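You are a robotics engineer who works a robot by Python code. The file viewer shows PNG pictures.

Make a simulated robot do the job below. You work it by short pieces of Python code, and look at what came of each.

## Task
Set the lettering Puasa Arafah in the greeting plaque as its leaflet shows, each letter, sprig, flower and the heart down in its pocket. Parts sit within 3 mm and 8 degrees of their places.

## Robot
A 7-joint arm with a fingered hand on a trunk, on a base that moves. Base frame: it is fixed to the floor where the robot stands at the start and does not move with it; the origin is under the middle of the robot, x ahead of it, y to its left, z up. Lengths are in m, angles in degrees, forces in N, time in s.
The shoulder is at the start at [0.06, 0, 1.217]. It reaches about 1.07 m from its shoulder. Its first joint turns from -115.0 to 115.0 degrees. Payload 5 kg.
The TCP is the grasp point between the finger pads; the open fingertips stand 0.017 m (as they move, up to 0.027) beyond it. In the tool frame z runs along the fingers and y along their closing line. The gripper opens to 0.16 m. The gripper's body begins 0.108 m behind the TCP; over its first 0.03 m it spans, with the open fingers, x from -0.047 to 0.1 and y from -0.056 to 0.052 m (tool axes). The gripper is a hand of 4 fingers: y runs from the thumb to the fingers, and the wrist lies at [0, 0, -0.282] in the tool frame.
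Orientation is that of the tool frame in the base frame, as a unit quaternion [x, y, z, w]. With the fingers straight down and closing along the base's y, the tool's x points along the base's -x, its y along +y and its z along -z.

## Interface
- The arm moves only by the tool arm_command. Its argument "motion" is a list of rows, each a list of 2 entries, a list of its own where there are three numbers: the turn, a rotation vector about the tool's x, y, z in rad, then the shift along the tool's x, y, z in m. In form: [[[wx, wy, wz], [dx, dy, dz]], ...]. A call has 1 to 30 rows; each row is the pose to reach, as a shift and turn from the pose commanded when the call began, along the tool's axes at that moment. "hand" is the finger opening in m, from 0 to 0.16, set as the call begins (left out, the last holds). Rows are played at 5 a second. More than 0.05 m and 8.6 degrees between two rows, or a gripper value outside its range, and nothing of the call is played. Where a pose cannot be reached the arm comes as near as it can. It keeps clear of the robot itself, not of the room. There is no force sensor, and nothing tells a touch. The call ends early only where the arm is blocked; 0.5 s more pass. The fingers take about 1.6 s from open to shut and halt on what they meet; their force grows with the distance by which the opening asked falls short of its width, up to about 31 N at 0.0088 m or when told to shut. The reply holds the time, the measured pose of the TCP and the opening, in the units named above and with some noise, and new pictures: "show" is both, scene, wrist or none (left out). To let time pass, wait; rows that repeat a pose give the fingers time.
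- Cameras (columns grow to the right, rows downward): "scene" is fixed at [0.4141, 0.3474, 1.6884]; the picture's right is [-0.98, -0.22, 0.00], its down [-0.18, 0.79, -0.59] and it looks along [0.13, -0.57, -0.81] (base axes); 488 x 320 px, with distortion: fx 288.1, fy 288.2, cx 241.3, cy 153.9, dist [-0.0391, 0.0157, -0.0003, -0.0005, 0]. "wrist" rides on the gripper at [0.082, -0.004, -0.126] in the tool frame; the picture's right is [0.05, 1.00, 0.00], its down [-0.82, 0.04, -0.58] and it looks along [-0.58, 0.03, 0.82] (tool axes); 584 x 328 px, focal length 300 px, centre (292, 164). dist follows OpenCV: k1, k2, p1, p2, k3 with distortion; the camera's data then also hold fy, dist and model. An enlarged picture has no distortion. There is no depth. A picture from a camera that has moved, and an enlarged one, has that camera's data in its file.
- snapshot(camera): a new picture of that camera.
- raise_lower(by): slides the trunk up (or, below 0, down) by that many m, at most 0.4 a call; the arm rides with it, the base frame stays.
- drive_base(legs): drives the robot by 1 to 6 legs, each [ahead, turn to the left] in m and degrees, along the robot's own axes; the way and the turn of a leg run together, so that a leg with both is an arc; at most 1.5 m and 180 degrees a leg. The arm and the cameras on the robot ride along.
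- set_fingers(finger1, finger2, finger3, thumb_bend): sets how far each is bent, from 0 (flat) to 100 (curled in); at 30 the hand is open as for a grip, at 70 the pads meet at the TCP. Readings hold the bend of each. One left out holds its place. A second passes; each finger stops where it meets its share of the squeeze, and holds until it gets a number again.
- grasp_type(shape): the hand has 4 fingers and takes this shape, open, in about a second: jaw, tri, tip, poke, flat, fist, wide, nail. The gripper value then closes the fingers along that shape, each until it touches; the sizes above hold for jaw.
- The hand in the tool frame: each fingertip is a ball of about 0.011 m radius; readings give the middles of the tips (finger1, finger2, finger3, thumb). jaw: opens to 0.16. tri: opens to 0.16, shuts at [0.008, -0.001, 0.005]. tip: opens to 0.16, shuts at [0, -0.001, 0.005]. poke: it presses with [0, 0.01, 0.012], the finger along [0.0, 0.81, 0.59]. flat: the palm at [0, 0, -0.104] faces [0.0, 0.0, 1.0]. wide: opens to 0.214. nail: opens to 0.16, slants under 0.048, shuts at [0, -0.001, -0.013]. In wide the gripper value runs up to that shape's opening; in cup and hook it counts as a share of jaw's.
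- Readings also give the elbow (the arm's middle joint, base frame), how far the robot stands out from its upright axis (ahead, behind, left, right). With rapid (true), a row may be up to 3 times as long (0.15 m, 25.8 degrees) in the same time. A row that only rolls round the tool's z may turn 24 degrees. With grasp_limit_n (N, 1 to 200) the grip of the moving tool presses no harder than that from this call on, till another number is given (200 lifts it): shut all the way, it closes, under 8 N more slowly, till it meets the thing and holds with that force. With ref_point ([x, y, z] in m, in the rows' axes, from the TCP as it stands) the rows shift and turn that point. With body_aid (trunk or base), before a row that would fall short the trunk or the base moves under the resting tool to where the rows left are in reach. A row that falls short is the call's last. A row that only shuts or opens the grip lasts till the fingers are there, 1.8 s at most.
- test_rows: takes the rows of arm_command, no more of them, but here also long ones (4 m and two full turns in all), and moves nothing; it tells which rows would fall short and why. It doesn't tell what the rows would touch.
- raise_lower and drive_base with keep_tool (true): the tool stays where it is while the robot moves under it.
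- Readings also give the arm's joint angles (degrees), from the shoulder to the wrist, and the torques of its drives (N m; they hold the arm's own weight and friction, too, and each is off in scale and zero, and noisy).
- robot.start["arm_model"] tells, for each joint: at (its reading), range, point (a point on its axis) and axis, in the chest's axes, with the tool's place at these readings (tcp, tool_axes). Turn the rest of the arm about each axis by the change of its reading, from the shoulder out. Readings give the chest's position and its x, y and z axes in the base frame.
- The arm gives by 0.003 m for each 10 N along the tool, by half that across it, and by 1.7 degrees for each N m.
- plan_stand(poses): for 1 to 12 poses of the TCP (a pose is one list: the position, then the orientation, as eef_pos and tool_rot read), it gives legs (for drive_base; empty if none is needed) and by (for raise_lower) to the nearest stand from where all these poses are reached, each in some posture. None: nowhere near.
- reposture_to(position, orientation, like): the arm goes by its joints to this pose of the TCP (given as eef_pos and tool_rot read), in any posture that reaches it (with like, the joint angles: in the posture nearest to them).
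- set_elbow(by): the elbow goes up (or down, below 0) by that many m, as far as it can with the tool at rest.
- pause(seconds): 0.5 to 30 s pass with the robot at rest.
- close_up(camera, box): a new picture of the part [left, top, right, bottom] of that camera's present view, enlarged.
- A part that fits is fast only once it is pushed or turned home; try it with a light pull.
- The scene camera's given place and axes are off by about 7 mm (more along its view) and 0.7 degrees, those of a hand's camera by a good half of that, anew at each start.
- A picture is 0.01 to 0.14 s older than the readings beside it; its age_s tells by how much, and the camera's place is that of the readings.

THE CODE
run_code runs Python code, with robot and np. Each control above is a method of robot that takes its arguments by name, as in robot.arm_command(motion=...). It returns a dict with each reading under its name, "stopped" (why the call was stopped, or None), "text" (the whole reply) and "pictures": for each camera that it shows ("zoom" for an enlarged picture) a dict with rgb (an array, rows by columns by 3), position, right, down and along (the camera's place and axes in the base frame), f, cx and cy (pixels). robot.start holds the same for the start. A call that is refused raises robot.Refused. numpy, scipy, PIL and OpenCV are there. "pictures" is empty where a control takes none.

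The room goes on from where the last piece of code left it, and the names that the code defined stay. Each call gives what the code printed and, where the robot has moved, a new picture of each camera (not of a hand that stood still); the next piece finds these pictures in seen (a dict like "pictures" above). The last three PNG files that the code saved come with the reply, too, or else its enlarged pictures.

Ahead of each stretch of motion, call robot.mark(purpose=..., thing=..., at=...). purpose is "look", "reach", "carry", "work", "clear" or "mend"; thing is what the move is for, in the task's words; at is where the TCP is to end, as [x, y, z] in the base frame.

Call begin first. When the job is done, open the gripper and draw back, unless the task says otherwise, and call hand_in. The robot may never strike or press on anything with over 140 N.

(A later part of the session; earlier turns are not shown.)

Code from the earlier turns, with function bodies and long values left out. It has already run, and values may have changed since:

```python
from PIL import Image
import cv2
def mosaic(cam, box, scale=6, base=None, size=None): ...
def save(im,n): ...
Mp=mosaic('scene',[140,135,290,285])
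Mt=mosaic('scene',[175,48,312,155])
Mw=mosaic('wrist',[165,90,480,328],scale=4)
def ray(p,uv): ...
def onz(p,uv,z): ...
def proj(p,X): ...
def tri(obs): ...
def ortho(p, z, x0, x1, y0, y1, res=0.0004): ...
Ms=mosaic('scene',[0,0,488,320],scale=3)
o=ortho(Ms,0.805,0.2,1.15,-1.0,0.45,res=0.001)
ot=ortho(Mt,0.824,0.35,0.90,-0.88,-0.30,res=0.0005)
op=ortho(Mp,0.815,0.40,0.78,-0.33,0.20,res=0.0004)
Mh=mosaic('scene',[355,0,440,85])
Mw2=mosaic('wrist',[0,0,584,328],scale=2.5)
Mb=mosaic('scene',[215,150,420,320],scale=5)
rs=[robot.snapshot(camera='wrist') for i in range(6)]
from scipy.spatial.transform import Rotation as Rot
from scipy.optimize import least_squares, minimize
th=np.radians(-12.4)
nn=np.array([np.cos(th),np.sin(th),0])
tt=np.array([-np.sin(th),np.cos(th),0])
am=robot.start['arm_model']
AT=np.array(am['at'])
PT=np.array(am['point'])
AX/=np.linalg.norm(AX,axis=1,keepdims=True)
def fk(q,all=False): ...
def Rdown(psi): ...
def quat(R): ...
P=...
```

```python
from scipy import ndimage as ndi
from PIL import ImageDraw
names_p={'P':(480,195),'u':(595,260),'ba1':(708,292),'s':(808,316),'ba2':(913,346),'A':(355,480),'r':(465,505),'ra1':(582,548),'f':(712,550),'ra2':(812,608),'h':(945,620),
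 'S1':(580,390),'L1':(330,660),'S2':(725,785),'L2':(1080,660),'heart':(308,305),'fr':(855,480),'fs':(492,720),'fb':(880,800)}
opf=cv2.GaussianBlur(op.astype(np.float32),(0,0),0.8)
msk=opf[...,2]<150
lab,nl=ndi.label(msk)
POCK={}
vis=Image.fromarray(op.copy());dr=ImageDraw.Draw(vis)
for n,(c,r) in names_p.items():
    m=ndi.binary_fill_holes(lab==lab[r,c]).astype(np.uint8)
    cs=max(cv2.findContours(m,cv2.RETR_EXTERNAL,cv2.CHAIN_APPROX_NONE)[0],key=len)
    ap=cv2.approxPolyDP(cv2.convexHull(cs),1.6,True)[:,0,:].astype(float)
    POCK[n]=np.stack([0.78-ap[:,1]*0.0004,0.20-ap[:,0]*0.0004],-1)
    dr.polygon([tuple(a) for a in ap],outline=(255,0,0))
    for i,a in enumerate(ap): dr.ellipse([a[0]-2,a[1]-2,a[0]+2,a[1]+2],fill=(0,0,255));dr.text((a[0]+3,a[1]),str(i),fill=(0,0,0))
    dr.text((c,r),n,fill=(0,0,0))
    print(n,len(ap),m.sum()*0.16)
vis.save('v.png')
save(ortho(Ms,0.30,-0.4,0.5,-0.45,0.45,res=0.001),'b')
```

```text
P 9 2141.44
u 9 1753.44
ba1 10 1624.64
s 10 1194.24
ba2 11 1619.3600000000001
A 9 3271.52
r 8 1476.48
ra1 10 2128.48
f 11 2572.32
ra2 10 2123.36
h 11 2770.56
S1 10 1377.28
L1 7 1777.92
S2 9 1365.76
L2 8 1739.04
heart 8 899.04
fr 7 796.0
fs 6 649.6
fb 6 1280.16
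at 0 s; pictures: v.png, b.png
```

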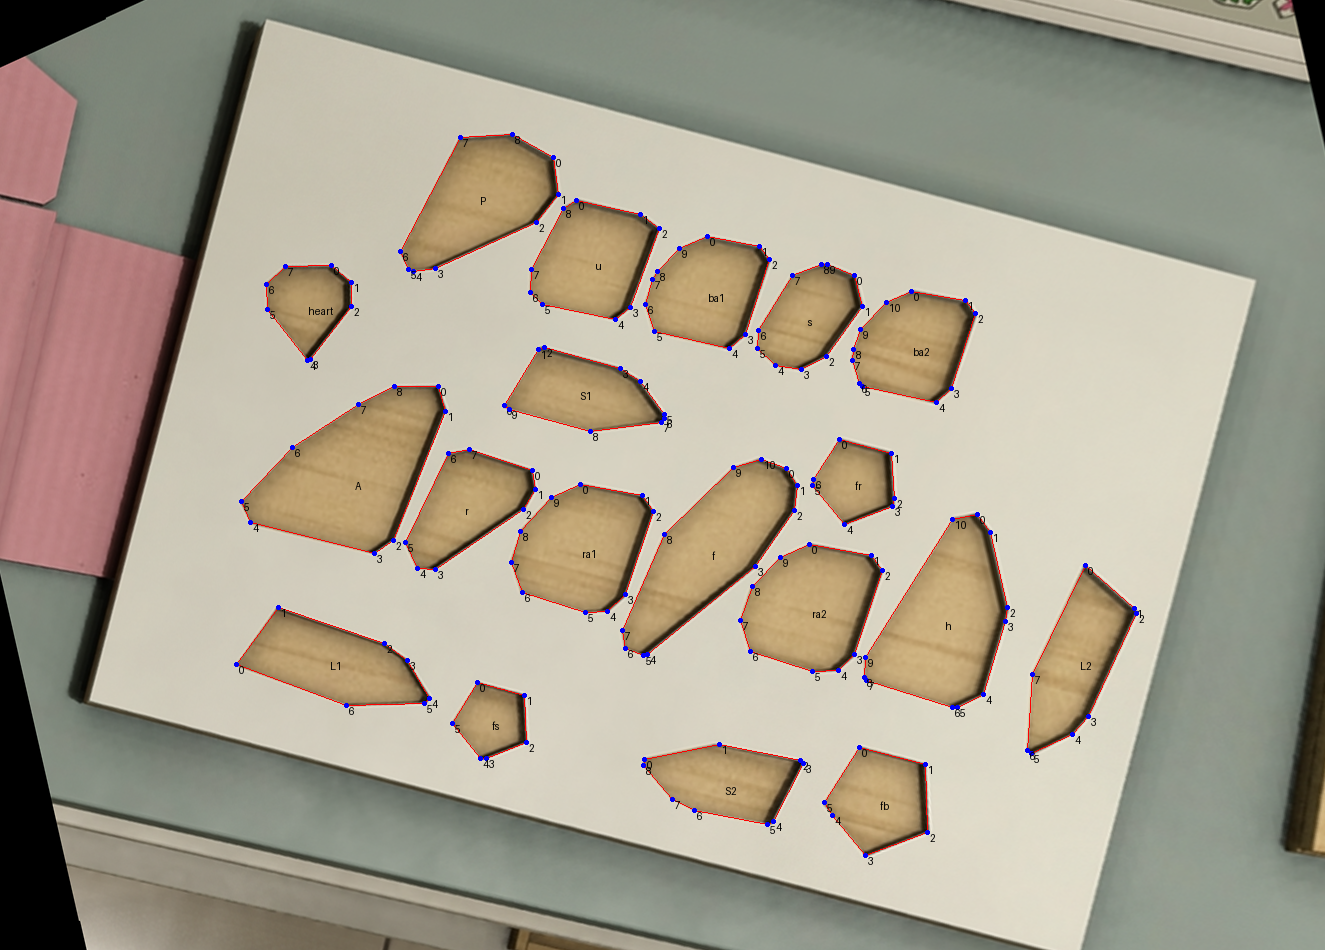

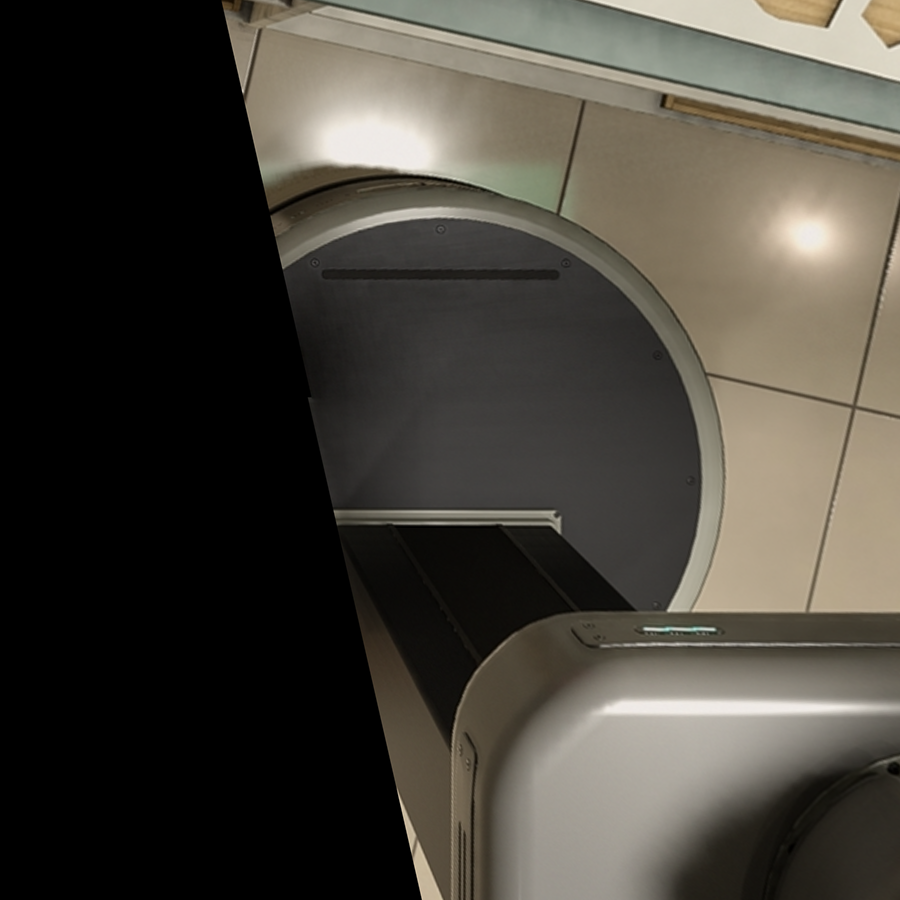

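```python
def simplify(P,mind=0.0032,minang=7):
    P=[np.array(p) for p in P]
    ch=True
    while ch:
        ch=False
        for i in range(len(P)):
            j=(i+1)%len(P)
            if np.linalg.norm(P[i]-P[j])<mind:
                P[i]=(P[i]+P[j])/2;P.pop(j);ch=True;break
        if ch: continue
        for i in range(len(P)):
            a=P[i]-P[i-1];b=P[(i+1)%len(P)]-P[i]
            if abs(np.degrees(np.arctan2(a[0]*b[1]-a[1]*b[0],a@b)))<minang:
                P.pop(i);ch=True;break
    P=np.array(P)
    if area(P)<0:P=P[::-1]
    return P
def area(P): return 0.5*np.sum(P[:,0]*np.roll(P[:,1],-1)-P[:,1]*np.roll(P[:,0],-1))
def cen(P):
    c=P[:,0]*np.roll(P[:,1],-1)-P[:,1]*np.roll(P[:,0],-1)
    return ((P+np.roll(P,-1,0))*c[:,None]).sum(0)/(3*c.sum())
def edges(P):
    e=np.roll(P,-1,0)-P;L=np.linalg.norm(e,axis=1);e=e/L[:,None];n=np.stack([e[:,1],-e[:,0]],-1)
    return n,(n*P).sum(1),L
def fromlines(n,d):
    return np.array([np.linalg.solve(np.array([n[i-1],n[i]]),[d[i-1],d[i]]) for i in range(len(n))])
def offset(P,c):
    n,d,L=edges(P);return fromlines(n,d+c)
def R2(a): a=np.radians(a);return np.array([[np.cos(a),-np.sin(a)],[np.sin(a),np.cos(a)]])
PK={n:simplify(P) for n,P in POCK.items()}
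print({n:len(P) for n,P in PK.items()})
names_t={'sA':(365,200),'r':(522,245),'raA':(700,262),'sB':(900,370),'lA':(230,380),'baA':(345,375),'s':(528,405),'P':(675,455),'fs':(820,495),'u':(960,520),'baB':(168,572),'f':(320,548),'heart':(622,597),'h':(890,675),'lB':(265,752),'A':(538,750),'fb':(418,910),'raB':(750,908),'fr':(915,885)}
shape_of={'sA':'S1','sB':'S1','lA':'L1','lB':'L1','raA':'ra1','raB':'ra1','baA':'ba1','baB':'ba1'}
def topmask(im):
    f=cv2.GaussianBlur(im.astype(np.float32),(0,0),0.7);r,g,b=f[...,0],f[...,1],f[...,2]
    white=(b>160)&(r-b<50)&(r>175)
    col=((r-g>70))|((b-r>40))|((g-r>30)&(g-b>40))
    return white|col
tm=ndi.binary_closing(topmask(ot),iterations=3);tm=ndi.binary_fill_holes(tm);tm=ndi.binary_opening(tm,iterations=2);lab,_=ndi.label(tm)
vis=Image.fromarray(ot.copy());dr=ImageDraw.Draw(vis)
TR={}
for n,(c,r) in names_t.items():
    m=(lab==lab[r,c]).astype(np.uint8)
    cs=max(cv2.findContours(m,cv2.RETR_EXTERNAL,cv2.CHAIN_APPROX_NONE)[0],key=len)
    hull=cv2.convexHull(cs)[:,0,:].astype(float);H=np.stack([0.90-hull[:,1]*0.0005,-0.30-hull[:,0]*0.0005],-1)
    if area(H)<0:H=H[::-1]
    pts=np.concatenate([np.linspace(H[i],H[(i+1)%len(H)],max(1,int(np.linalg.norm(H[i]-H[(i+1)%len(H)])/0.001)),endpoint=False) for i in range(len(H))])
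    S=PK[shape_of.get(n,n)];S0=S-cen(S);ns,ds,_=edges(S0)
    def res(x): return ((((pts-x[:2])@R2(x[2]))@ns.T-ds+x[3]).max(1))*1000
    out=[]
    for a in range(-180,180,20):
        s=least_squares(res,[*cen(H),a,0.0015],x_scale=[.001,.001,1,.001],loss='soft_l1',f_scale=0.5);out.append((np.sqrt(np.mean(res(s.x)**2)),s.x))
    out.sort(key=lambda t:t[0]);e,x=out[0]
    alt=[(round(a,2),round(b[2])) for a,b in out if abs((b[2]-x[2]+180)%360-180)>15][:1]
    x[2]=(x[2]+180)%360-180;TR[n]=x
    print(n,x,round(e,2),alt)
    Q=offset(S0,-x[3])@R2(x[2]).T+x[:2]
    dr.polygon([((-0.30-q[1])/0.0005,(0.90-q[0])/0.0005) for q in Q],outline=(0,0,255))
vis.save('v.png')
```

```text
{'P': 8, 'u': 9, 'ba1': 10, 's': 9, 'ba2': 10, 'A': 8, 'r': 8, 'ra1': 10, 'f': 10, 'ra2': 10, 'h': 9, 'S1': 6, 'L1': 6, 'S2': 6, 'L2': 6, 'heart': 7, 'fr': 6, 'fs': 5, 'fb': 6}
sA [ 0.803  -0.4803 39.2288  0.0006] 0.38 [(np.float64(2.9), 214)]
r [ 0.7786 -0.561  51.7667  0.0011] 0.21 [(np.float64(4.2), -107)]
raA [ 0.769  -0.6505  7.4258  0.0012] 0.26 [(np.float64(2.04), -174)]
sB [  0.7176  -0.7507 -40.0818   0.0005] 0.38 [(np.float64(2.88), 137)]
lA [ 0.7094 -0.4133 88.0211  0.0008] 0.37 [(np.float64(2.87), -93)]
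baA [  0.7127  -0.4712 -86.67     0.0008] 0.19 [(np.float64(1.89), 93)]
s [   0.6962   -0.5627 -171.0132    0.0009] 0.18 [(np.float64(0.57), 9)]
P [   0.6692   -0.6349 -114.2218    0.001 ] 0.24 [(np.float64(4.76), 73)]
fs [ 0.6524 -0.7087 25.1193  0.0006] 0.17 [(np.float64(0.18), -119)]
u [ 0.6387 -0.7774 10.3772  0.001 ] 0.18 [(np.float64(0.67), -169)]
baB [  0.6129  -0.3827 -79.5755   0.0008] 0.17 [(np.float64(1.94), 101)]
f [ 0.6247 -0.4579 -2.2849  0.0008] 0.21 [(np.float64(3.12), -181)]
heart [ 0.6022 -0.6089  2.6442  0.0011] 0.39 [(np.float64(1.17), -114)]
h [  0.5621  -0.7439 148.7882   0.0009] 0.25 [(np.float64(5.44), -52)]
lB [   0.5233   -0.4318 -158.7034    0.0007] 0.35 [(np.float64(2.8), 21)]
A [   0.5236   -0.5669 -129.4163    0.0008] 0.4 [(np.float64(6.45), 18)]
fb [  0.4446  -0.5074 115.9283   0.0005] 0.12 [(np.float64(0.13), -28)]
raB [ 0.446  -0.6738 89.8212  0.0008] 0.24 [(np.float64(2.06), -91)]
fr [   0.4573   -0.7556 -117.6381    0.0006] 0.17 [(np.float64(0.21), 26)]
at 0 s; pictures: v.png
```

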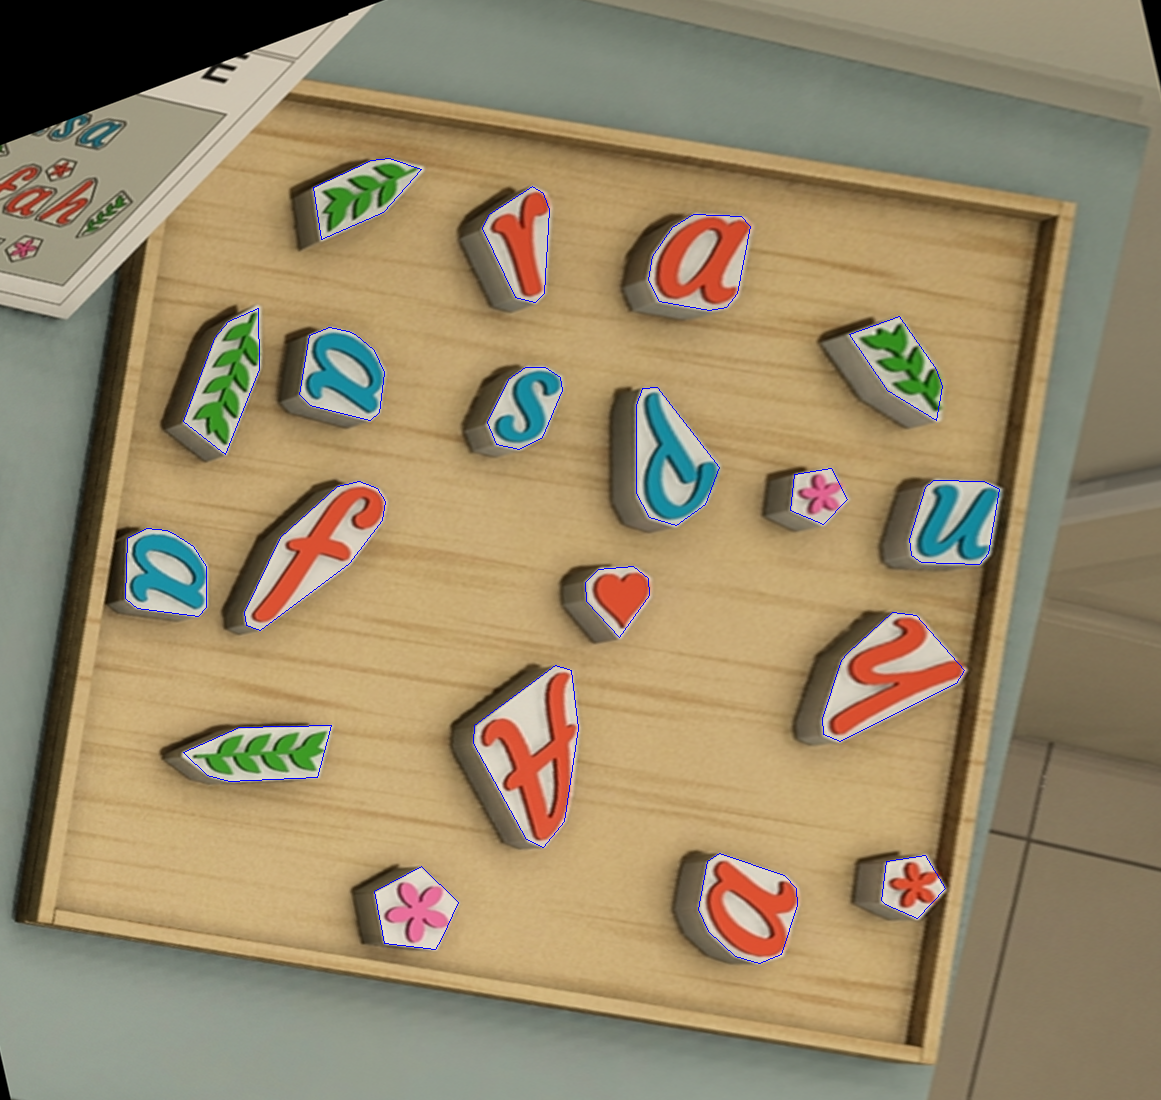

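```python
import time
def penta(P):
    c=cen(P);a=np.arctan2(*(P-c).T[::-1]);r=np.linalg.norm(P-c,axis=1)
    a0=np.angle(np.sum(r**8*np.exp(5j*a)))/5;R=np.sqrt(area(P)/(2.5*np.sin(np.radians(72))))
    return c+R*np.stack([np.cos(a0+np.arange(5)*2*np.pi/5),np.sin(a0+np.arange(5)*2*np.pi/5)],-1)
for n in('fr','fs','fb'):PK[n]=penta(PK[n])
def sdist(P,X):
    X=np.atleast_2d(X);a=P[None];e=(np.roll(P,-1,0)-P)[None];v=X[:,None]-a
    s=np.clip((v*e).sum(-1)/(e*e).sum(-1),0,1);d=np.linalg.norm(v-s[...,None]*e,axis=-1).min(1)
    n,dd,_=edges(P);ins=(X@n.T-dd).max(1)<0
    return np.where(ins,-d,d)
def fitrot(A,B):
    # angle turning shape A (centred) to B (centred)
    A=A-cen(A);B=B-cen(B);an=np.arange(-180,180,0.5)
    c=[np.mean(sdist(B,A@R2(a).T)**2) for a in an];return an[np.argmin(c)]
print('S1->S2',fitrot(PK['S1'],PK['S2']),'L1->L2',fitrot(PK['L1'],PK['L2']))
def traypoly(n):
    S=PK[shape_of.get(n,n)];x=TR[n];return offset(S-cen(S),-0.001)@R2(x[2]).T+x[:2]
def opx(c,r): return np.array([0.90-r*0.0005,-0.30-c*0.0005])
TRAY=np.array([opx(55,910),opx(922,1045),opx(1056,218),opx(185,82)])
TRAY=TRAY+np.array([0,-0.008])
if area(TRAY)<0:TRAY=TRAY[::-1]
def contact(P,c,u,rb=0.011):
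    # ball centre coming in along -u on line through c; returns travel s, normal
    lo,hi=0,0.1
    for _ in range(18):
        m=(lo+hi)/2
        if sdist(P,c+u*m)[0]>rb: hi=m
        else: lo=m
    X=c+u*hi;g=np.array([sdist(P,X+[1e-5,0])[0]-sdist(P,X-[1e-5,0])[0],sdist(P,X+[0,1e-5])[0]-sdist(P,X-[0,1e-5])[0]]);g/=np.linalg.norm(g)
    return hi,np.degrees(np.arctan2(u[0]*g[1]-u[1]*g[0],u@g))
def grasps(shape):
    S=PK[shape];S=offset(S-cen(S),-0.001);out=[]
    for a in range(0,180,4):
        u=R2(a)[:,0];v=R2(a)[:,1]
        offs=np.arange(-0.009,0.0091,0.0015)
        cs=[(contact(S,v*o,u),contact(S,v*o,-u)) for o in offs]
        for i in range(1,len(offs)-1):
            worst=max(max(abs(cs[j][0][1]),abs(cs[j][1][1])) for j in(i-1,i,i+1))
            out.append((a,offs[i],cs[i][0][0],cs[i][1][0],cs[i][0][1],cs[i][1][1],worst))
    return np.array(out)
t0=time.time();GR={s:grasps(s) for s in ['P','u','ba1','s','A','r','ra1','f','h','S1','L1','heart','fr','fs','fb']};print(time.time()-t0)
for s,g in GR.items():
    sc=g[:,6]+np.abs(g[:,1])*1500
    seen_a=[]
    for i in np.argsort(sc):
        if any(abs((g[i,0]-a+90)%180-90)<20 for a in seen_a):continue
        seen_a.append(g[i,0]);print(s,'ang %d off %.1f w %.1f n %.0f %.0f worst %.0f'%(g[i,0],g[i,1]*1e3,(g[i,2]+g[i,3]-0.022)*1e3,g[i,4],g[i,5],g[i,6]))
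        if len(seen_a)>2:break
```

```text
S1->S2 -175.5 L1->L2 -95.5
77.04133486747742
P ang 20 off -0.0 w 41.6 n 4 4 worst 12
P ang 124 off 1.5 w 69.9 n -5 4 worst 12
P ang 60 off -3.0 w 40.9 n 2 -8 worst 10
u ang 168 off -0.0 w 41.3 n 0 -0 worst 0
u ang 68 off -0.0 w 38.8 n -6 2 worst 6
u ang 32 off -1.5 w 46.0 n -0 7 worst 7
ba1 ang 168 off -0.0 w 39.9 n -1 1 worst 1
ba1 ang 76 off 1.5 w 40.2 n -2 -4 worst 5
ba1 ang 40 off -0.0 w 41.1 n 6 1 worst 7
s ang 56 off -0.0 w 27.3 n 2 -2 worst 2
s ang 20 off -0.0 w 33.3 n -1 7 worst 7
s ang 164 off -0.0 w 41.3 n 7 1 worst 9
A ang 28 off -0.0 w 50.9 n 3 6 worst 6
A ang 60 off 3.0 w 50.1 n -13 8 worst 13
A ang 120 off -3.0 w 88.1 n 4 -14 worst 14
r ang 24 off -1.5 w 34.1 n 2 10 worst 10
r ang 120 off 1.5 w 56.4 n -5 -2 worst 10
r ang 48 off -0.0 w 29.5 n 16 -14 worst 16
ra1 ang 168 off -0.0 w 47.3 n -6 2 worst 6
ra1 ang 72 off 3.0 w 45.8 n 2 -1 worst 2
ra1 ang 44 off 1.5 w 46.1 n 4 -1 worst 5
f ang 40 off -0.0 w 31.8 n 4 -1 worst 4
f ang 148 off -0.0 w 89.9 n 14 12 worst 14
f ang 68 off -0.0 w 36.6 n -7 -13 worst 15
h ang 164 off -0.0 w 74.1 n -2 1 worst 9
h ang 64 off -0.0 w 41.0 n -6 9 worst 9
h ang 124 off -0.0 w 65.1 n -5 -21 worst 21
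S1 ang 164 off -0.0 w 25.2 n -0 2 worst 2
S1 ang 72 off -0.0 w 55.1 n -12 -2 worst 12
S1 ang 4 off -0.0 w 27.8 n -18 -11 worst 19
L1 ang 160 off -0.0 w 26.0 n -0 1 worst 1
L1 ang 68 off -0.0 w 69.8 n -14 -1 worst 14
L1 ang 0 off -0.0 w 29.0 n -19 -20 worst 20
heart ang 92 off -0.0 w 31.7 n 0 -2 worst 2
heart ang 48 off -0.0 w 29.4 n -5 4 worst 5
heart ang 136 off -0.0 w 30.0 n -7 4 worst 7
fr ang 164 off -0.0 w 30.1 n -2 1 worst 10
fr ang 92 off -0.0 w 30.1 n -2 1 worst 10
fr ang 56 off -0.0 w 30.1 n 1 -2 worst 10
fs ang 164 off -0.0 w 26.9 n -2 2 worst 10
fs ang 92 off -0.0 w 26.9 n -2 2 worst 10
fs ang 56 off -0.0 w 26.9 n 2 -2 worst 10
fb ang 164 off -0.0 w 39.1 n -3 1 worst 11
fb ang 92 off -0.0 w 39.1 n -3 1 worst 11
fb ang 56 off -0.0 w 39.1 n 1 -3 worst 11
at 0 s; pictures: none, as the robot has not moved
```

```python
pock_shape={'ba2':('ba1',0.0),'ra2':('ra1',0.0),'S2':('S1',-175.5),'L2':('L1',-95.5)}
def pshape(pk): return pock_shape.get(pk,(pk,0.0))
def placedpoly(pk): return offset(PK[pk],-0.001)
def tips_at(g,c,ang,extra):
    u=R2(g[0]+ang)[:,0];v=R2(g[0]+ang)[:,1];m=c+v*g[1]
    return np.array([m+u*(g[2]+extra),m-u*(g[3]+extra)])
def options(part,pk,placed,intray,k=4):
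    sh,pa=pshape(pk);res=[]
    rots=[0] if sh not in('fr','fs','fb') else [0]
    for g in GR[sh]:
        if g[6]>17 or abs(g[1])>0.0061: continue
        T=tips_at(g,cen(PK[pk]),pa,0)
        cp=min([sdist(placedpoly(o),T).min() for o in placed]+[0.05])-0.011
        T=tips_at(g,TR[part][:2],TR[part][2],0.004)
        ct=min([sdist(traypoly(o),T).min() for o in intray if o!=part]+[(-sdist(TRAY,T)).min()])-0.011
        sc=g[6]+abs(g[1])*1500+max(0,0.005-cp)*3000+max(0,0.003-ct)*3000
        res.append((sc,g,cp,ct))
    res.sort(key=lambda t:t[0]);sa=[]
    for sc,g,cp,ct in res:
        if any(abs((g[0]-a+90)%180-90)<16 for a in sa):continue
        sa.append(g[0]);print('   %s->%s sc %.0f ang %d off %.1f w %.1f n %.0f %.0f worst %.0f  clr plaque %.1f tray %.1f'%(part,pk,sc,g[0],g[1]*1e3,(g[2]+g[3]-0.022)*1e3,g[4],g[5],g[6],cp*1e3,ct*1e3))
        if len(sa)>=k:break
ORDER=[('P','P'),('u','u'),('s','s'),('baB','ba1'),('baA','ba2'),('A','A'),('r','r'),('f','f'),('h','h'),('raB','ra1'),('raA','ra2'),('sA','S1'),('sB','S2'),('lA','L2'),('lB','L1'),('heart','heart'),('fr','fr'),('fs','fs'),('fb','fb')]
placed=[];intray=list(TR)
for part,pk in ORDER:
    print(part);options(part,pk,placed,intray,3);placed.append(pk);intray.remove(part)
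```

```text
P
   P->P sc 12 ang 20 off -0.0 w 41.6 n 4 4 worst 12  clr plaque 39.0 tray 12.4
   P->P sc 14 ang 124 off 1.5 w 69.9 n -5 4 worst 12  clr plaque 39.0 tray 9.5
   P->P sc 14 ang 60 off -3.0 w 40.9 n 2 -8 worst 10  clr plaque 39.0 tray 17.5
u
   u->u sc 0 ang 168 off -0.0 w 41.3 n 0 -0 worst 0  clr plaque 11.1 tray 8.4
   u->u sc 15 ang 132 off -0.0 w 51.6 n 5 12 worst 12  clr plaque 24.3 tray 2.0
   u->u sc 17 ang 152 off -0.0 w 43.9 n 16 16 worst 16  clr plaque 19.7 tray 2.9
s
   s->s sc 2 ang 56 off -0.0 w 27.3 n 2 -2 worst 2  clr plaque 34.7 tray 33.9
   s->s sc 7 ang 20 off -0.0 w 33.3 n -1 7 worst 7  clr plaque 39.0 tray 18.3
   s->s sc 9 ang 164 off -0.0 w 41.3 n 7 1 worst 9  clr plaque 39.0 tray 6.2
baB
   baB->ba1 sc 68 ang 76 off 1.5 w 40.2 n -2 -4 worst 5  clr plaque -15.5 tray 4.6
   baB->ba1 sc 73 ang 60 off -0.0 w 39.2 n -14 12 worst 14  clr plaque -14.8 tray 3.2
   baB->ba1 sc 84 ang 168 off -0.0 w 39.9 n -1 1 worst 1  clr plaque 16.8 tray -24.5
baA
   baA->ba2 sc 12 ang 128 off -0.0 w 51.9 n 4 -0 worst 12  clr plaque 9.0 tray 4.3
   baA->ba2 sc 18 ang 20 off -1.5 w 42.6 n 3 5 worst 13  clr plaque 4.6 tray 2.7
   baA->ba2 sc 20 ang 168 off -0.0 w 39.9 n -1 1 worst 1  clr plaque 20.1 tray -3.4
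A
   A->A sc 6 ang 28 off -0.0 w 50.9 n 3 6 worst 6  clr plaque 39.0 tray 45.9
   A->A sc 18 ang 60 off 3.0 w 50.1 n -13 8 worst 13  clr plaque 39.0 tray 30.1
   A->A sc 19 ang 120 off -3.0 w 88.1 n 4 -14 worst 14  clr plaque 37.9 tray 11.1
r
   r->r sc 18 ang 148 off -3.0 w 51.5 n 3 14 worst 14  clr plaque 9.1 tray 13.7
   r->r sc 23 ang 164 off -4.5 w 48.0 n 13 -2 worst 14  clr plaque 4.4 tray 17.2
   r->r sc 29 ang 132 off 6.0 w 58.0 n 5 5 worst 13  clr plaque 6.6 tray 0.8
f
   f->f sc 4 ang 40 off -0.0 w 31.8 n 4 -1 worst 4  clr plaque 39.0 tray 24.1
   f->f sc 14 ang 148 off -0.0 w 89.9 n 14 12 worst 14  clr plaque 19.0 tray 25.0
   f->f sc 15 ang 68 off -0.0 w 36.6 n -7 -13 worst 15  clr plaque 34.9 tray 26.7
h
   h->h sc 9 ang 164 off -0.0 w 74.1 n -2 1 worst 9  clr plaque 30.1 tray 15.2
   h->h sc 9 ang 64 off -0.0 w 41.0 n -6 9 worst 9  clr plaque 35.7 tray 20.7
   h->h sc 16 ang 0 off -3.0 w 73.4 n 11 -3 worst 11  clr plaque 27.3 tray 28.0
raB
   raB->ra1 sc 6 ang 168 off -0.0 w 47.3 n -6 2 worst 6  clr plaque 13.1 tray 20.7
   raB->ra1 sc 13 ang 128 off -1.5 w 59.6 n -3 0 worst 11  clr plaque 5.9 tray 10.9
   raB->ra1 sc 17 ang 4 off -0.0 w 49.2 n 5 -1 worst 13  clr plaque 3.7 tray 16.5
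raA
   raA->ra2 sc 13 ang 168 off -0.0 w 47.3 n -6 2 worst 6  clr plaque 5.0 tray 0.7
   raA->ra2 sc 16 ang 128 off -0.0 w 59.5 n 5 -3 worst 13  clr plaque 4.7 tray 2.3
   raA->ra2 sc 37 ang 112 off -3.0 w 58.3 n -2 -1 worst 9  clr plaque -3.1 tray 8.8
sA
   sA->S1 sc 12 ang 72 off -0.0 w 55.1 n -12 -2 worst 12  clr plaque 15.2 tray 8.5
   sA->S1 sc 22 ang 164 off -0.0 w 25.2 n -0 2 worst 2  clr plaque -1.7 tray 8.7
   sA->S1 sc 37 ang 0 off -0.0 w 26.9 n -14 -16 worst 16  clr plaque -2.0 tray 13.1
sB
   sB->S2 sc 2 ang 164 off -0.0 w 25.2 n -0 2 worst 2  clr plaque 18.8 tray 27.5
   sB->S2 sc 12 ang 72 off -0.0 w 55.1 n -12 -2 worst 12  clr plaque 31.5 tray 30.7
   sB->S2 sc 16 ang 0 off -0.0 w 26.9 n -14 -16 worst 16  clr plaque 19.7 tray 23.5
lA
   lA->L2 sc 14 ang 68 off -0.0 w 69.8 n -14 -1 worst 14  clr plaque 24.1 tray 13.1
   lA->L2 sc 38 ang 160 off -0.0 w 26.0 n -0 1 worst 1  clr plaque -2.0 tray -2.4
   lA->L2 sc 61 ang 176 off -0.0 w 27.9 n -16 -15 worst 16  clr plaque -3.1 tray -3.9
lB
   lB->L1 sc 1 ang 160 off -0.0 w 26.0 n -0 1 worst 1  clr plaque 12.6 tray 53.6
   lB->L1 sc 14 ang 68 off -0.0 w 69.8 n -14 -1 worst 14  clr plaque 30.7 tray 18.0
   lB->L1 sc 16 ang 176 off -0.0 w 27.9 n -16 -15 worst 16  clr plaque 12.0 tray 52.4
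heart
   heart->heart sc 2 ang 92 off -0.0 w 31.7 n 0 -2 worst 2  clr plaque 8.6 tray 58.0
   heart->heart sc 5 ang 48 off -0.0 w 29.4 n -5 4 worst 5  clr plaque 13.0 tray 78.1
   heart->heart sc 7 ang 136 off -0.0 w 30.0 n -7 4 worst 7  clr plaque 7.7 tray 57.8
fr
   fr->fr sc 34 ang 132 off -0.0 w 30.1 n -3 4 worst 12  clr plaque -1.8 tray 2.4
   fr->fr sc 51 ang 56 off -0.0 w 30.1 n 1 -2 worst 10  clr plaque 1.7 tray -7.5
   fr->fr sc 63 ang 116 off -3.0 w 31.0 n 13 -4 worst 13  clr plaque -10.0 tray 7.9
fs
   fs->fs sc 10 ang 164 off -0.0 w 26.9 n -2 2 worst 10  clr plaque 19.2 tray 83.1
   fs->fs sc 10 ang 20 off -0.0 w 26.9 n -2 2 worst 10  clr plaque 13.0 tray 70.5
   fs->fs sc 10 ang 128 off -0.0 w 26.9 n 2 -2 worst 10  clr plaque 13.7 tray 83.4
fb
   fb->fb sc 11 ang 164 off -0.0 w 39.1 n -3 1 worst 11  clr plaque 6.0 tray 4.6
   fb->fb sc 11 ang 128 off -0.0 w 39.1 n 1 -3 worst 11  clr plaque 7.7 tray 5.5
   fb->fb sc 21 ang 144 off 4.5 w 40.5 n -15 5 worst 15  clr plaque 5.7 tray 18.8
at 0 s; pictures: none, as the robot has not moved
```

```python
def ik(p,R,q0,base=(0,0,0),cz=1.218,w=0.002,qref=None):
    B=Rot.from_euler('z',base[2],degrees=True).as_matrix();pl=B.T@(np.array(p)-[base[0],base[1],cz]);Rl=B.T@R
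    qref=q0 if qref is None else qref
    def res(q):
        a,b=fk(q);return np.r_[(a-pl)*1000,Rot.from_matrix(b@Rl.T).as_rotvec()*300,(q-qref)*w]
    s=least_squares(res,q0);return s.x,np.linalg.norm(res(s.x)[:6])
q=AT.copy()
for s in np.linspace(0,1,9):
    p=np.array([0.133,-0.604,1.097])*(1-s)+s*np.array([0.55,-0.45,1.0]);q,e=ik(p,Rdown(0),q);print(p,np.round(q),round(e,2))
print(np.round(fk([0,50,0,60,0,70,0])[1],2))
for y in(-0.45,):
    rows=[[[0,0,0],[-(0.55-0.133),y+0.604,0.097]]]
    print(robot.test_rows(motion=rows)['text'])
for P in ([[0.769,-0.65,0.83]],[[0.702,0.008,0.83],[0.669,-0.635,0.83]],[[0.658,0.077,0.83],[0.6,-0.6,0.83]]):
    print(robot.plan_stand(poses=[p+quat(Rdown(0)) for p in P])['text'])
for uv,z in [((440,305),1.1),((378,290),1.1),((385,175),1.1),((437,98),0)]:
    p=robot.start['pictures']['scene'];print(onz(p,uv,z))
```

```text
[ 0.133 -0.604  1.097] [ 64.  35. -27.  85.  -4.  76. 154.] 0.0
[ 0.1851 -0.5847  1.0849] [ 59.  34. -27.  88.  -4.  73. 160.] 0.0
[ 0.2373 -0.5655  1.0728] [ 54.  34. -26.  90.  -3.  70. 166.] 0.0
[ 0.2894 -0.5463  1.0606] [ 49.  35. -25.  90.  -2.  69. 172.] 0.0
[ 0.3415 -0.527   1.0485] [ 44.  36. -25.  90.  -1.  68. 177.] 0.0
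[ 0.3936 -0.5077  1.0364] [ 40.  38. -24.  88.  -1.  67. 183.] 0.0
[ 0.4458 -0.4885  1.0242] [ 36.  41. -23.  85.  -0.  68. 188.] 0.0
[ 0.4979 -0.4693  1.0121] [ 32.  45. -23.  81.  -0.  69. 192.] 0.0
[ 0.55 -0.45  1.  ] [ 29.  49. -22.  75.  -0.  71. 196.] 0.0
[[ 0.43  0.88  0.2 ]
 [ 0.84 -0.47  0.28]
 [ 0.34  0.04 -0.94]]
every row is in reach
fingertips at the last pose, as now bent (base frame): [[0.52, -0.359, 0.993], [0.55, -0.359, 0.993], [0.58, -0.359, 0.993], [0.55, -0.541, 0.996]]
legs: [[0.0, -75.1], [1.1643, 0.0], [0.0, 90.1]]
by: 0.0
legs: [[0.0, -90.0], [0.225, 0.0], [0.0, 90.0]]
by: -0.1
legs: [[0.0, -45.0], [0.1061, 0.0], [0.0, 45.0]]
by: 0.0
[0.0789 0.1834 1.1   ]
[0.1882 0.1823 1.1   ]
[ 0.1591 -0.0843  1.1   ]
[-0.7938 -1.78    0.    ]
at 0 s; pictures: scene, wrist
```

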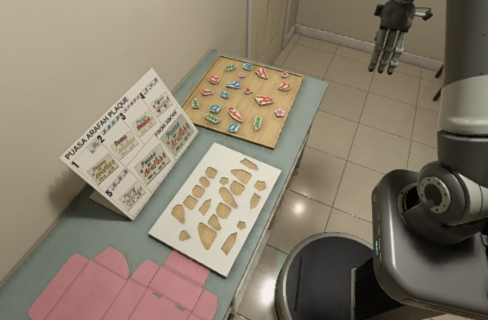

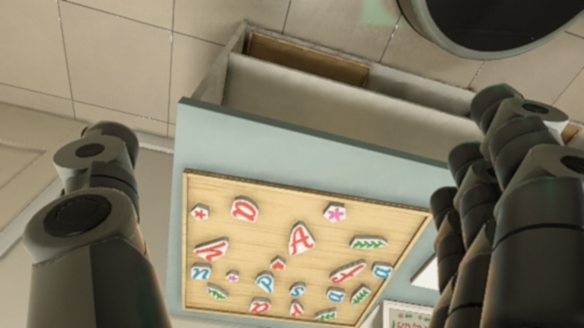

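```python
bxy=0.09*nn-0.33*tt;BASE=(bxy[0],bxy[1],-12.4);print(BASE)
for nm,p in [('P',[0.669,-0.635]),('raA',[0.769,-0.65]),('sB',[0.7176,-0.75]),('sA',[0.803,-0.48]),('fb',[0.445,-0.507]),('pkP',[0.702,0.008]),('pkheart',[0.658,0.077]),('pkfb',[0.46,-0.15]),('pkL1',[0.516,0.068])]:
    for q3 in(-25,0):
        q,e=ik(p+[0.83],Rdown(90),np.array([0,60,q3,60,0,70,100.]),BASE,cz=1.17,qref=np.array([0,60,q3,60,0,70,100.]),w=np.array([0,0,0.05,0,0,0,0]))
        print(nm,np.round(q),round(e,2),' psi range',round(90+q[6]-172),round(90+q[6]+172))
```

```text
(np.float64(0.017037847084944255), np.float64(-0.3416280312953111), -12.4)
P [ -3.  59. -25.  77.  13.  58. 122.] 0.0  psi range 40 384
P [ 13.  56.   0.  77. -14.  54. 140.] 0.0  psi range 58 402
raA [  2.  75. -25.  42.   4.  79. 125.] 0.0  psi range 43 387
raA [ 11.  73.   0.  42. -21.  76. 135.] 0.0  psi range 53 397
sB [ 10.  75. -25.  42.   4.  79. 117.] 0.0  psi range 35 379
sB [ 19.  73.   0.  42. -21.  76. 127.] 0.0  psi range 45 389
sA [-13.  72. -25.  50.   6.  74. 139.] 0.0  psi range 57 401
sA [ -3.  69.  -0.  50. -20.  71. 150.] 0.0  psi range 68 412
fb [-13.  36. -25. 130.  34.  26. 115.] 0.0  psi range 33 377
fb [ 10.  33.   0. 130.  -5.  20. 152.] 0.0  psi range 70 414
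pkP [-54.  69. -25.  56.   7.  71. 178.] 0.0  psi range 96 440
pkP [-42.  66.  -0.  56. -19.  68. 192.] 0.0  psi range 110 454
pkheart [-60.  69. -25.  56.   7.  71. 185.] 0.0  psi range 103 447
pkheart [-49.  67.  -0.  56. -19.  68. 198.] 0.0  psi range 116 460
pkfb [-63.  38. -25. 123.  29.  30. 168.] 0.0  psi range 86 430
pkfb [-40.  35.   0. 123.  -6.  25. 202.] 0.0  psi range 120 464
pkL1 [-74.  54. -25.  89.  16.  51. 190.] 0.0  psi range 108 452
pkL1 [-56.  51.  -0.  89. -12.  47. 211.] 0.0  psi range 129 473
at 0 s; pictures: none, as the robot has not moved
```

```python
CMD={'p':np.array([0.1329,-0.6033,1.0977]),'psi':0.0}
LOG=[]
def rows_for(poses):
    R0=Rdown(CMD['psi']);rows=[]
    for p in poses:
        rows.append([[0.0,0.0,float(-np.radians(p[3]-CMD['psi']))],(R0.T@(np.array(p[:3])-CMD['p'])).tolist()])
    return rows
def path(keys,vmax=0.045,wmax=8.3,blend=0.03,acc=0.02,vend=None):
    K=[np.r_[CMD['p'],CMD['psi']]]+[np.array(k,float) for k in keys]
    sc=np.array([1,1,1,vmax/wmax])
    pts=[K[0]]
    for i in range(1,len(K)-1):
        a,b,c=K[i-1],K[i],K[i+1];la=np.linalg.norm((b-a)*sc);lc=np.linalg.norm((c-b)*sc)
        ra=min(blend,la*0.5)/max(la,1e-9);rc=min(blend,lc*0.5)/max(lc,1e-9)
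        A=b+(a-b)*ra;C=b+(c-b)*rc
        for s in np.linspace(0,1,12):pts.append((1-s)**2*A+2*s*(1-s)*b+s*s*C)
    pts.append(K[-1]);pts=np.array(pts);d=np.diff(pts,axis=0)
    L=np.r_[0,np.cumsum(np.maximum(np.linalg.norm(d[:,:3],axis=1),np.abs(d[:,3])*vmax/wmax)+1e-12)]
    tot=L[-1]
    for n in range(1,200):
        k=np.arange(n);v=np.minimum(vmax,np.minimum((k+0.75)*acc,(n-k-0.5)*acc))
        if v.sum()>=tot:break
    s=np.cumsum(v)*tot/v.sum()
    return np.stack([np.interp(s,L,pts[:,j]) for j in range(4)],-1)
def psi_of(q):
    R=Rot.from_quat(q).as_matrix();return np.degrees(np.arctan2(-R[1,0],-R[0,0]))%360
def brief(r):
    R=Rot.from_quat(r['tool_rot']).as_matrix()
    print('t',r['t'],'stop',r['stopped'],'pos',r['eef_pos'],'err mm',np.round((np.array(r['eef_pos'])-CMD['p'])*1000,1),'psi %.2f'%psi_of(r['tool_rot']),'tilt',np.round(np.degrees(R[:2,2]),2),'open',r['opening'],'q',r['joint angles'],'cz',r['chest position'][2])
def play(poses,quiet=False,**kw):
    global last
    poses=np.array(poses)
    for i in range(0,len(poses),30):
        ch=poses[i:i+30]
        r=robot.arm_command(motion=rows_for(ch),**kw);last=r
        CMD['p']=ch[-1][:3].copy();CMD['psi']=float(ch[-1][3]);LOG.append((dict(CMD),{k:v for k,v in r.items() if k!='pictures'}))
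        if not quiet or r['stopped']:brief(r)
        if r['stopped']: print(r['text']);raise RuntimeError('stopped')
    return r
pp=path([[0.55,-0.50,1.01,176]]);print(len(pp))
print(robot.test_rows(motion=rows_for(pp))['text'])
robot.mark(purpose='reach',thing='letter P',at=[0.55,-0.50,1.01])
r=robot.grasp_type(shape='nail');print(r['text'])
r=play(pp,hand=0.047);print(r['text'])
```

```text
24
every row is in reach
fingertips at the last pose, as now bent (base frame): [[0.574, -0.592, 1.002], [0.544, -0.59, 1.002], [0.514, -0.588, 1.002], [0.556, -0.408, 1.005]]
t: 0.9
eef_pos: [0.1325, -0.6042, 1.0959]
tool_rot: [0.0, 1.0, 0.0, 0.0]
opening: 0.16
shape: nail
bend: [4.0, 30.0, 4.0, 25.0]
fingertips: [[0.0297, 0.1222, -0.0136], [-0.0001, 0.0899, 0.0071], [-0.0297, 0.1237, -0.0142], [0.0, -0.0925, 0.0048]]
joint angles: [64.4, 34.8, -27.1, 84.9, -4.5, 75.9, 154.0]
joint torques: [0.9, -20.21, -5.2, -9.84, 0.12, -0.3, 0.07]
elbow: [0.1497, -0.2334, 1.5169]
trunk travel left (down, up): [-0.826, 0.164]
robot x, y, heading: [0.0034, 0.0015, 0.1]
stands out: [0.302, 0.302, 0.345, 0.712]
chest position: [0.0, -0.0, 1.218]
chest axes: [[1.0, 0.0, 0.0], [0.0, 1.0, 0.0002], [0.0, -0.0002, 1.0]]
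t 6.2 stop None pos [0.5496, -0.4975, 1.0082] err mm [-0.4  2.5 -1.8] psi 176.10 tilt [0.01 0.34] open 0.0482 q [53.0, 52.4, 13.9, 64.1, -33.4, 76.6, 33.1] cz 1.2183
t: 6.2
eef_pos: [0.5496, -0.4975, 1.0082]
tool_rot: [0.999, -0.034, 0.0, -0.003]
opening: 0.0482
shape: nail
bend: [3.0, 62.0, 3.0, 45.0]
fingertips: [[0.0303, 0.1224, -0.011], [-0.0006, 0.0337, -0.011], [-0.0301, 0.122, -0.0123], [-0.0003, -0.0361, -0.0147]]
joint angles: [53.0, 52.4, 13.9, 64.1, -33.4, 76.6, 33.1]
joint torques: [0.63, -24.57, -0.87, -10.22, 0.17, -0.62, 0.08]
elbow: [0.266, -0.2553, 1.4202]
joints allow a turn about the tool's z of: [220.0, -210.0]
trunk travel left (down, up): [-0.826, 0.164]
robot x, y, heading: [0.0034, 0.0015, 0.1]
stands out: [0.657, 0.302, 0.345, 0.638]
chest position: [-0.0001, -0.0, 1.2183]
chest axes: [[1.0, 0.0, 0.0001], [0.0, 1.0, 0.0002], [-0.0001, -0.0002, 1.0]]
at 6 s; pictures: scene, wrist
```

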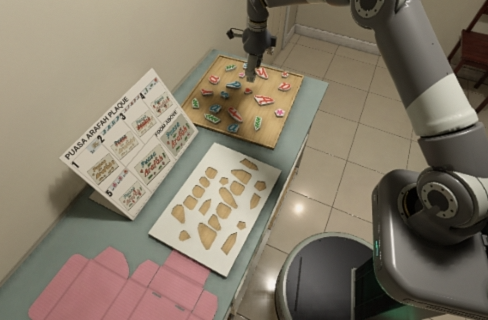

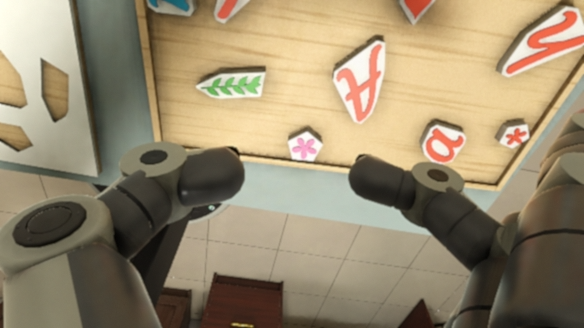

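```python
W1=mosaic('wrist',[0,0,584,328],scale=3);W1r=dict(last);save(W1['rgb'],'w1')
a=mosaic('wrist',[140,130,440,220],scale=5);save(a['rgb'],'tips')
a=mosaic('scene',[215,20,296,95],scale=6);save(a['rgb'],'hand')
```

```text
at 6 s; pictures: w1.png, tips.png, hand.png
```

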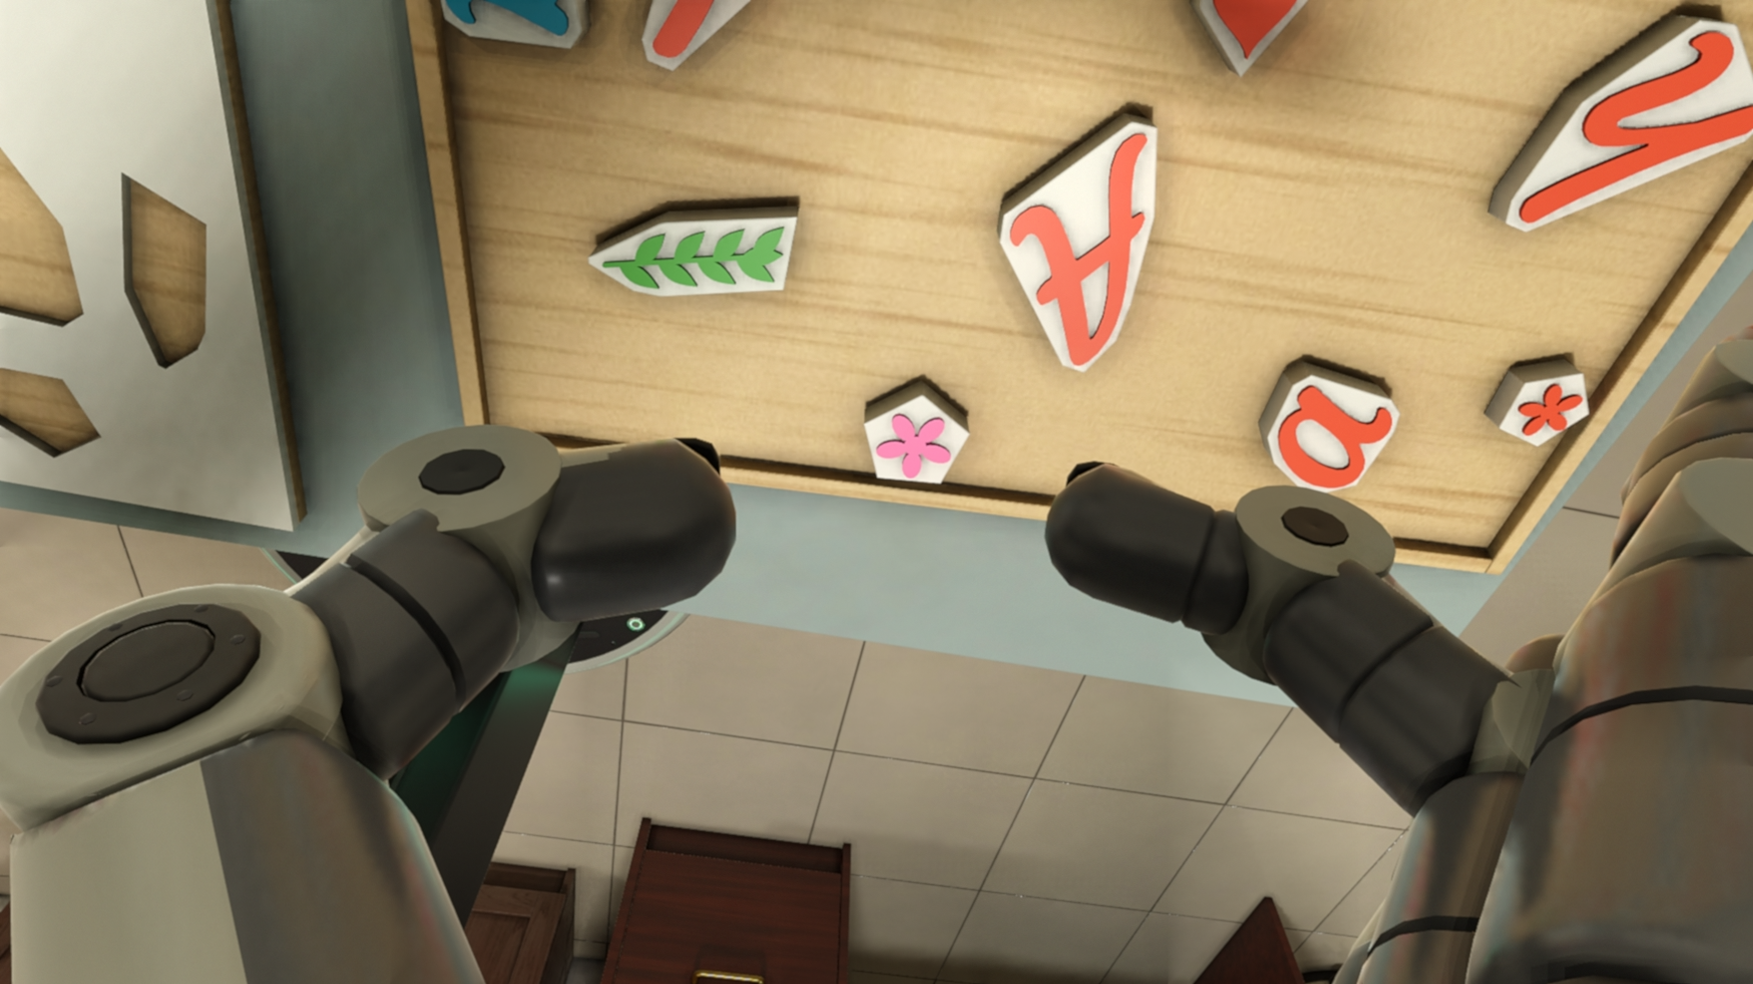

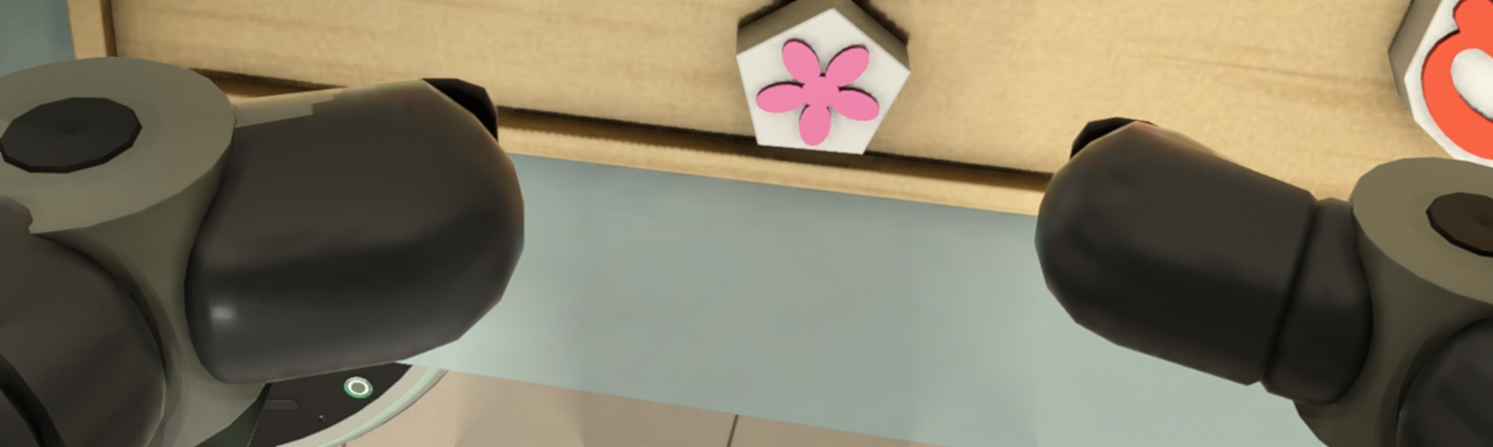

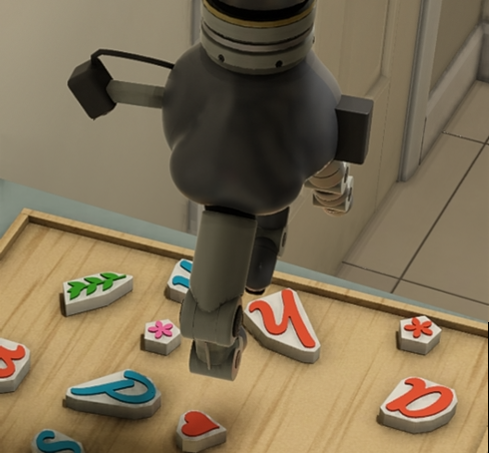

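```python
def crop(p,box,s=4,n='c'):
    im=p['rgb'][box[1]:box[3],box[0]:box[2]];return cv2.resize(im,None,fx=s,fy=s,interpolation=cv2.INTER_CUBIC)
def zoom(cam,box): return robot.close_up(camera=cam,box=[int(b) for b in box])['pictures']['zoom']
z1=zoom('wrist',[270,112,367,167]);z2=zoom('wrist',[455,100,552,155]);z3=zoom('wrist',[0,95,97,150])
im=np.vstack([cv2.resize(z['rgb'][:328,:580],None,fx=2,fy=2,interpolation=cv2.INTER_CUBIC) for z in(z1,z2,z3)]);save(im,'z')
for n,a,b in [('bigpink',(630,386),(913,445)),('redfl',(662,159),(1550,409))]:
    print(n,*tri([(Mt,a),(W1,b)]))
print(tri([(Mw,(683,498)),(W1,(913,445))]),tri([(Mw,(141,498)),(W1,(1550,409))]))
print(tri([(Mp,(847,212)),(W1,(294,530))]))
print(W1['position'])
```

```text
bigpink [ 0.4428 -0.5091  0.8291] [np.float64(3.8), np.float64(3.8)]
redfl [ 0.4553 -0.7544  0.8301] [np.float64(3.4), np.float64(3.4)]
(array([ 0.4387, -0.5095,  0.8293]), [np.float64(1.6), np.float64(1.6)]) (array([ 0.4525, -0.7564,  0.8298]), [np.float64(1.7), np.float64(1.7)])
(array([ 0.3936, -0.2331,  0.816 ]), [np.float64(3.7), np.float64(3.7)])
[ 0.6322 -0.5011  1.1359]
at 6 s; pictures: z.png
```

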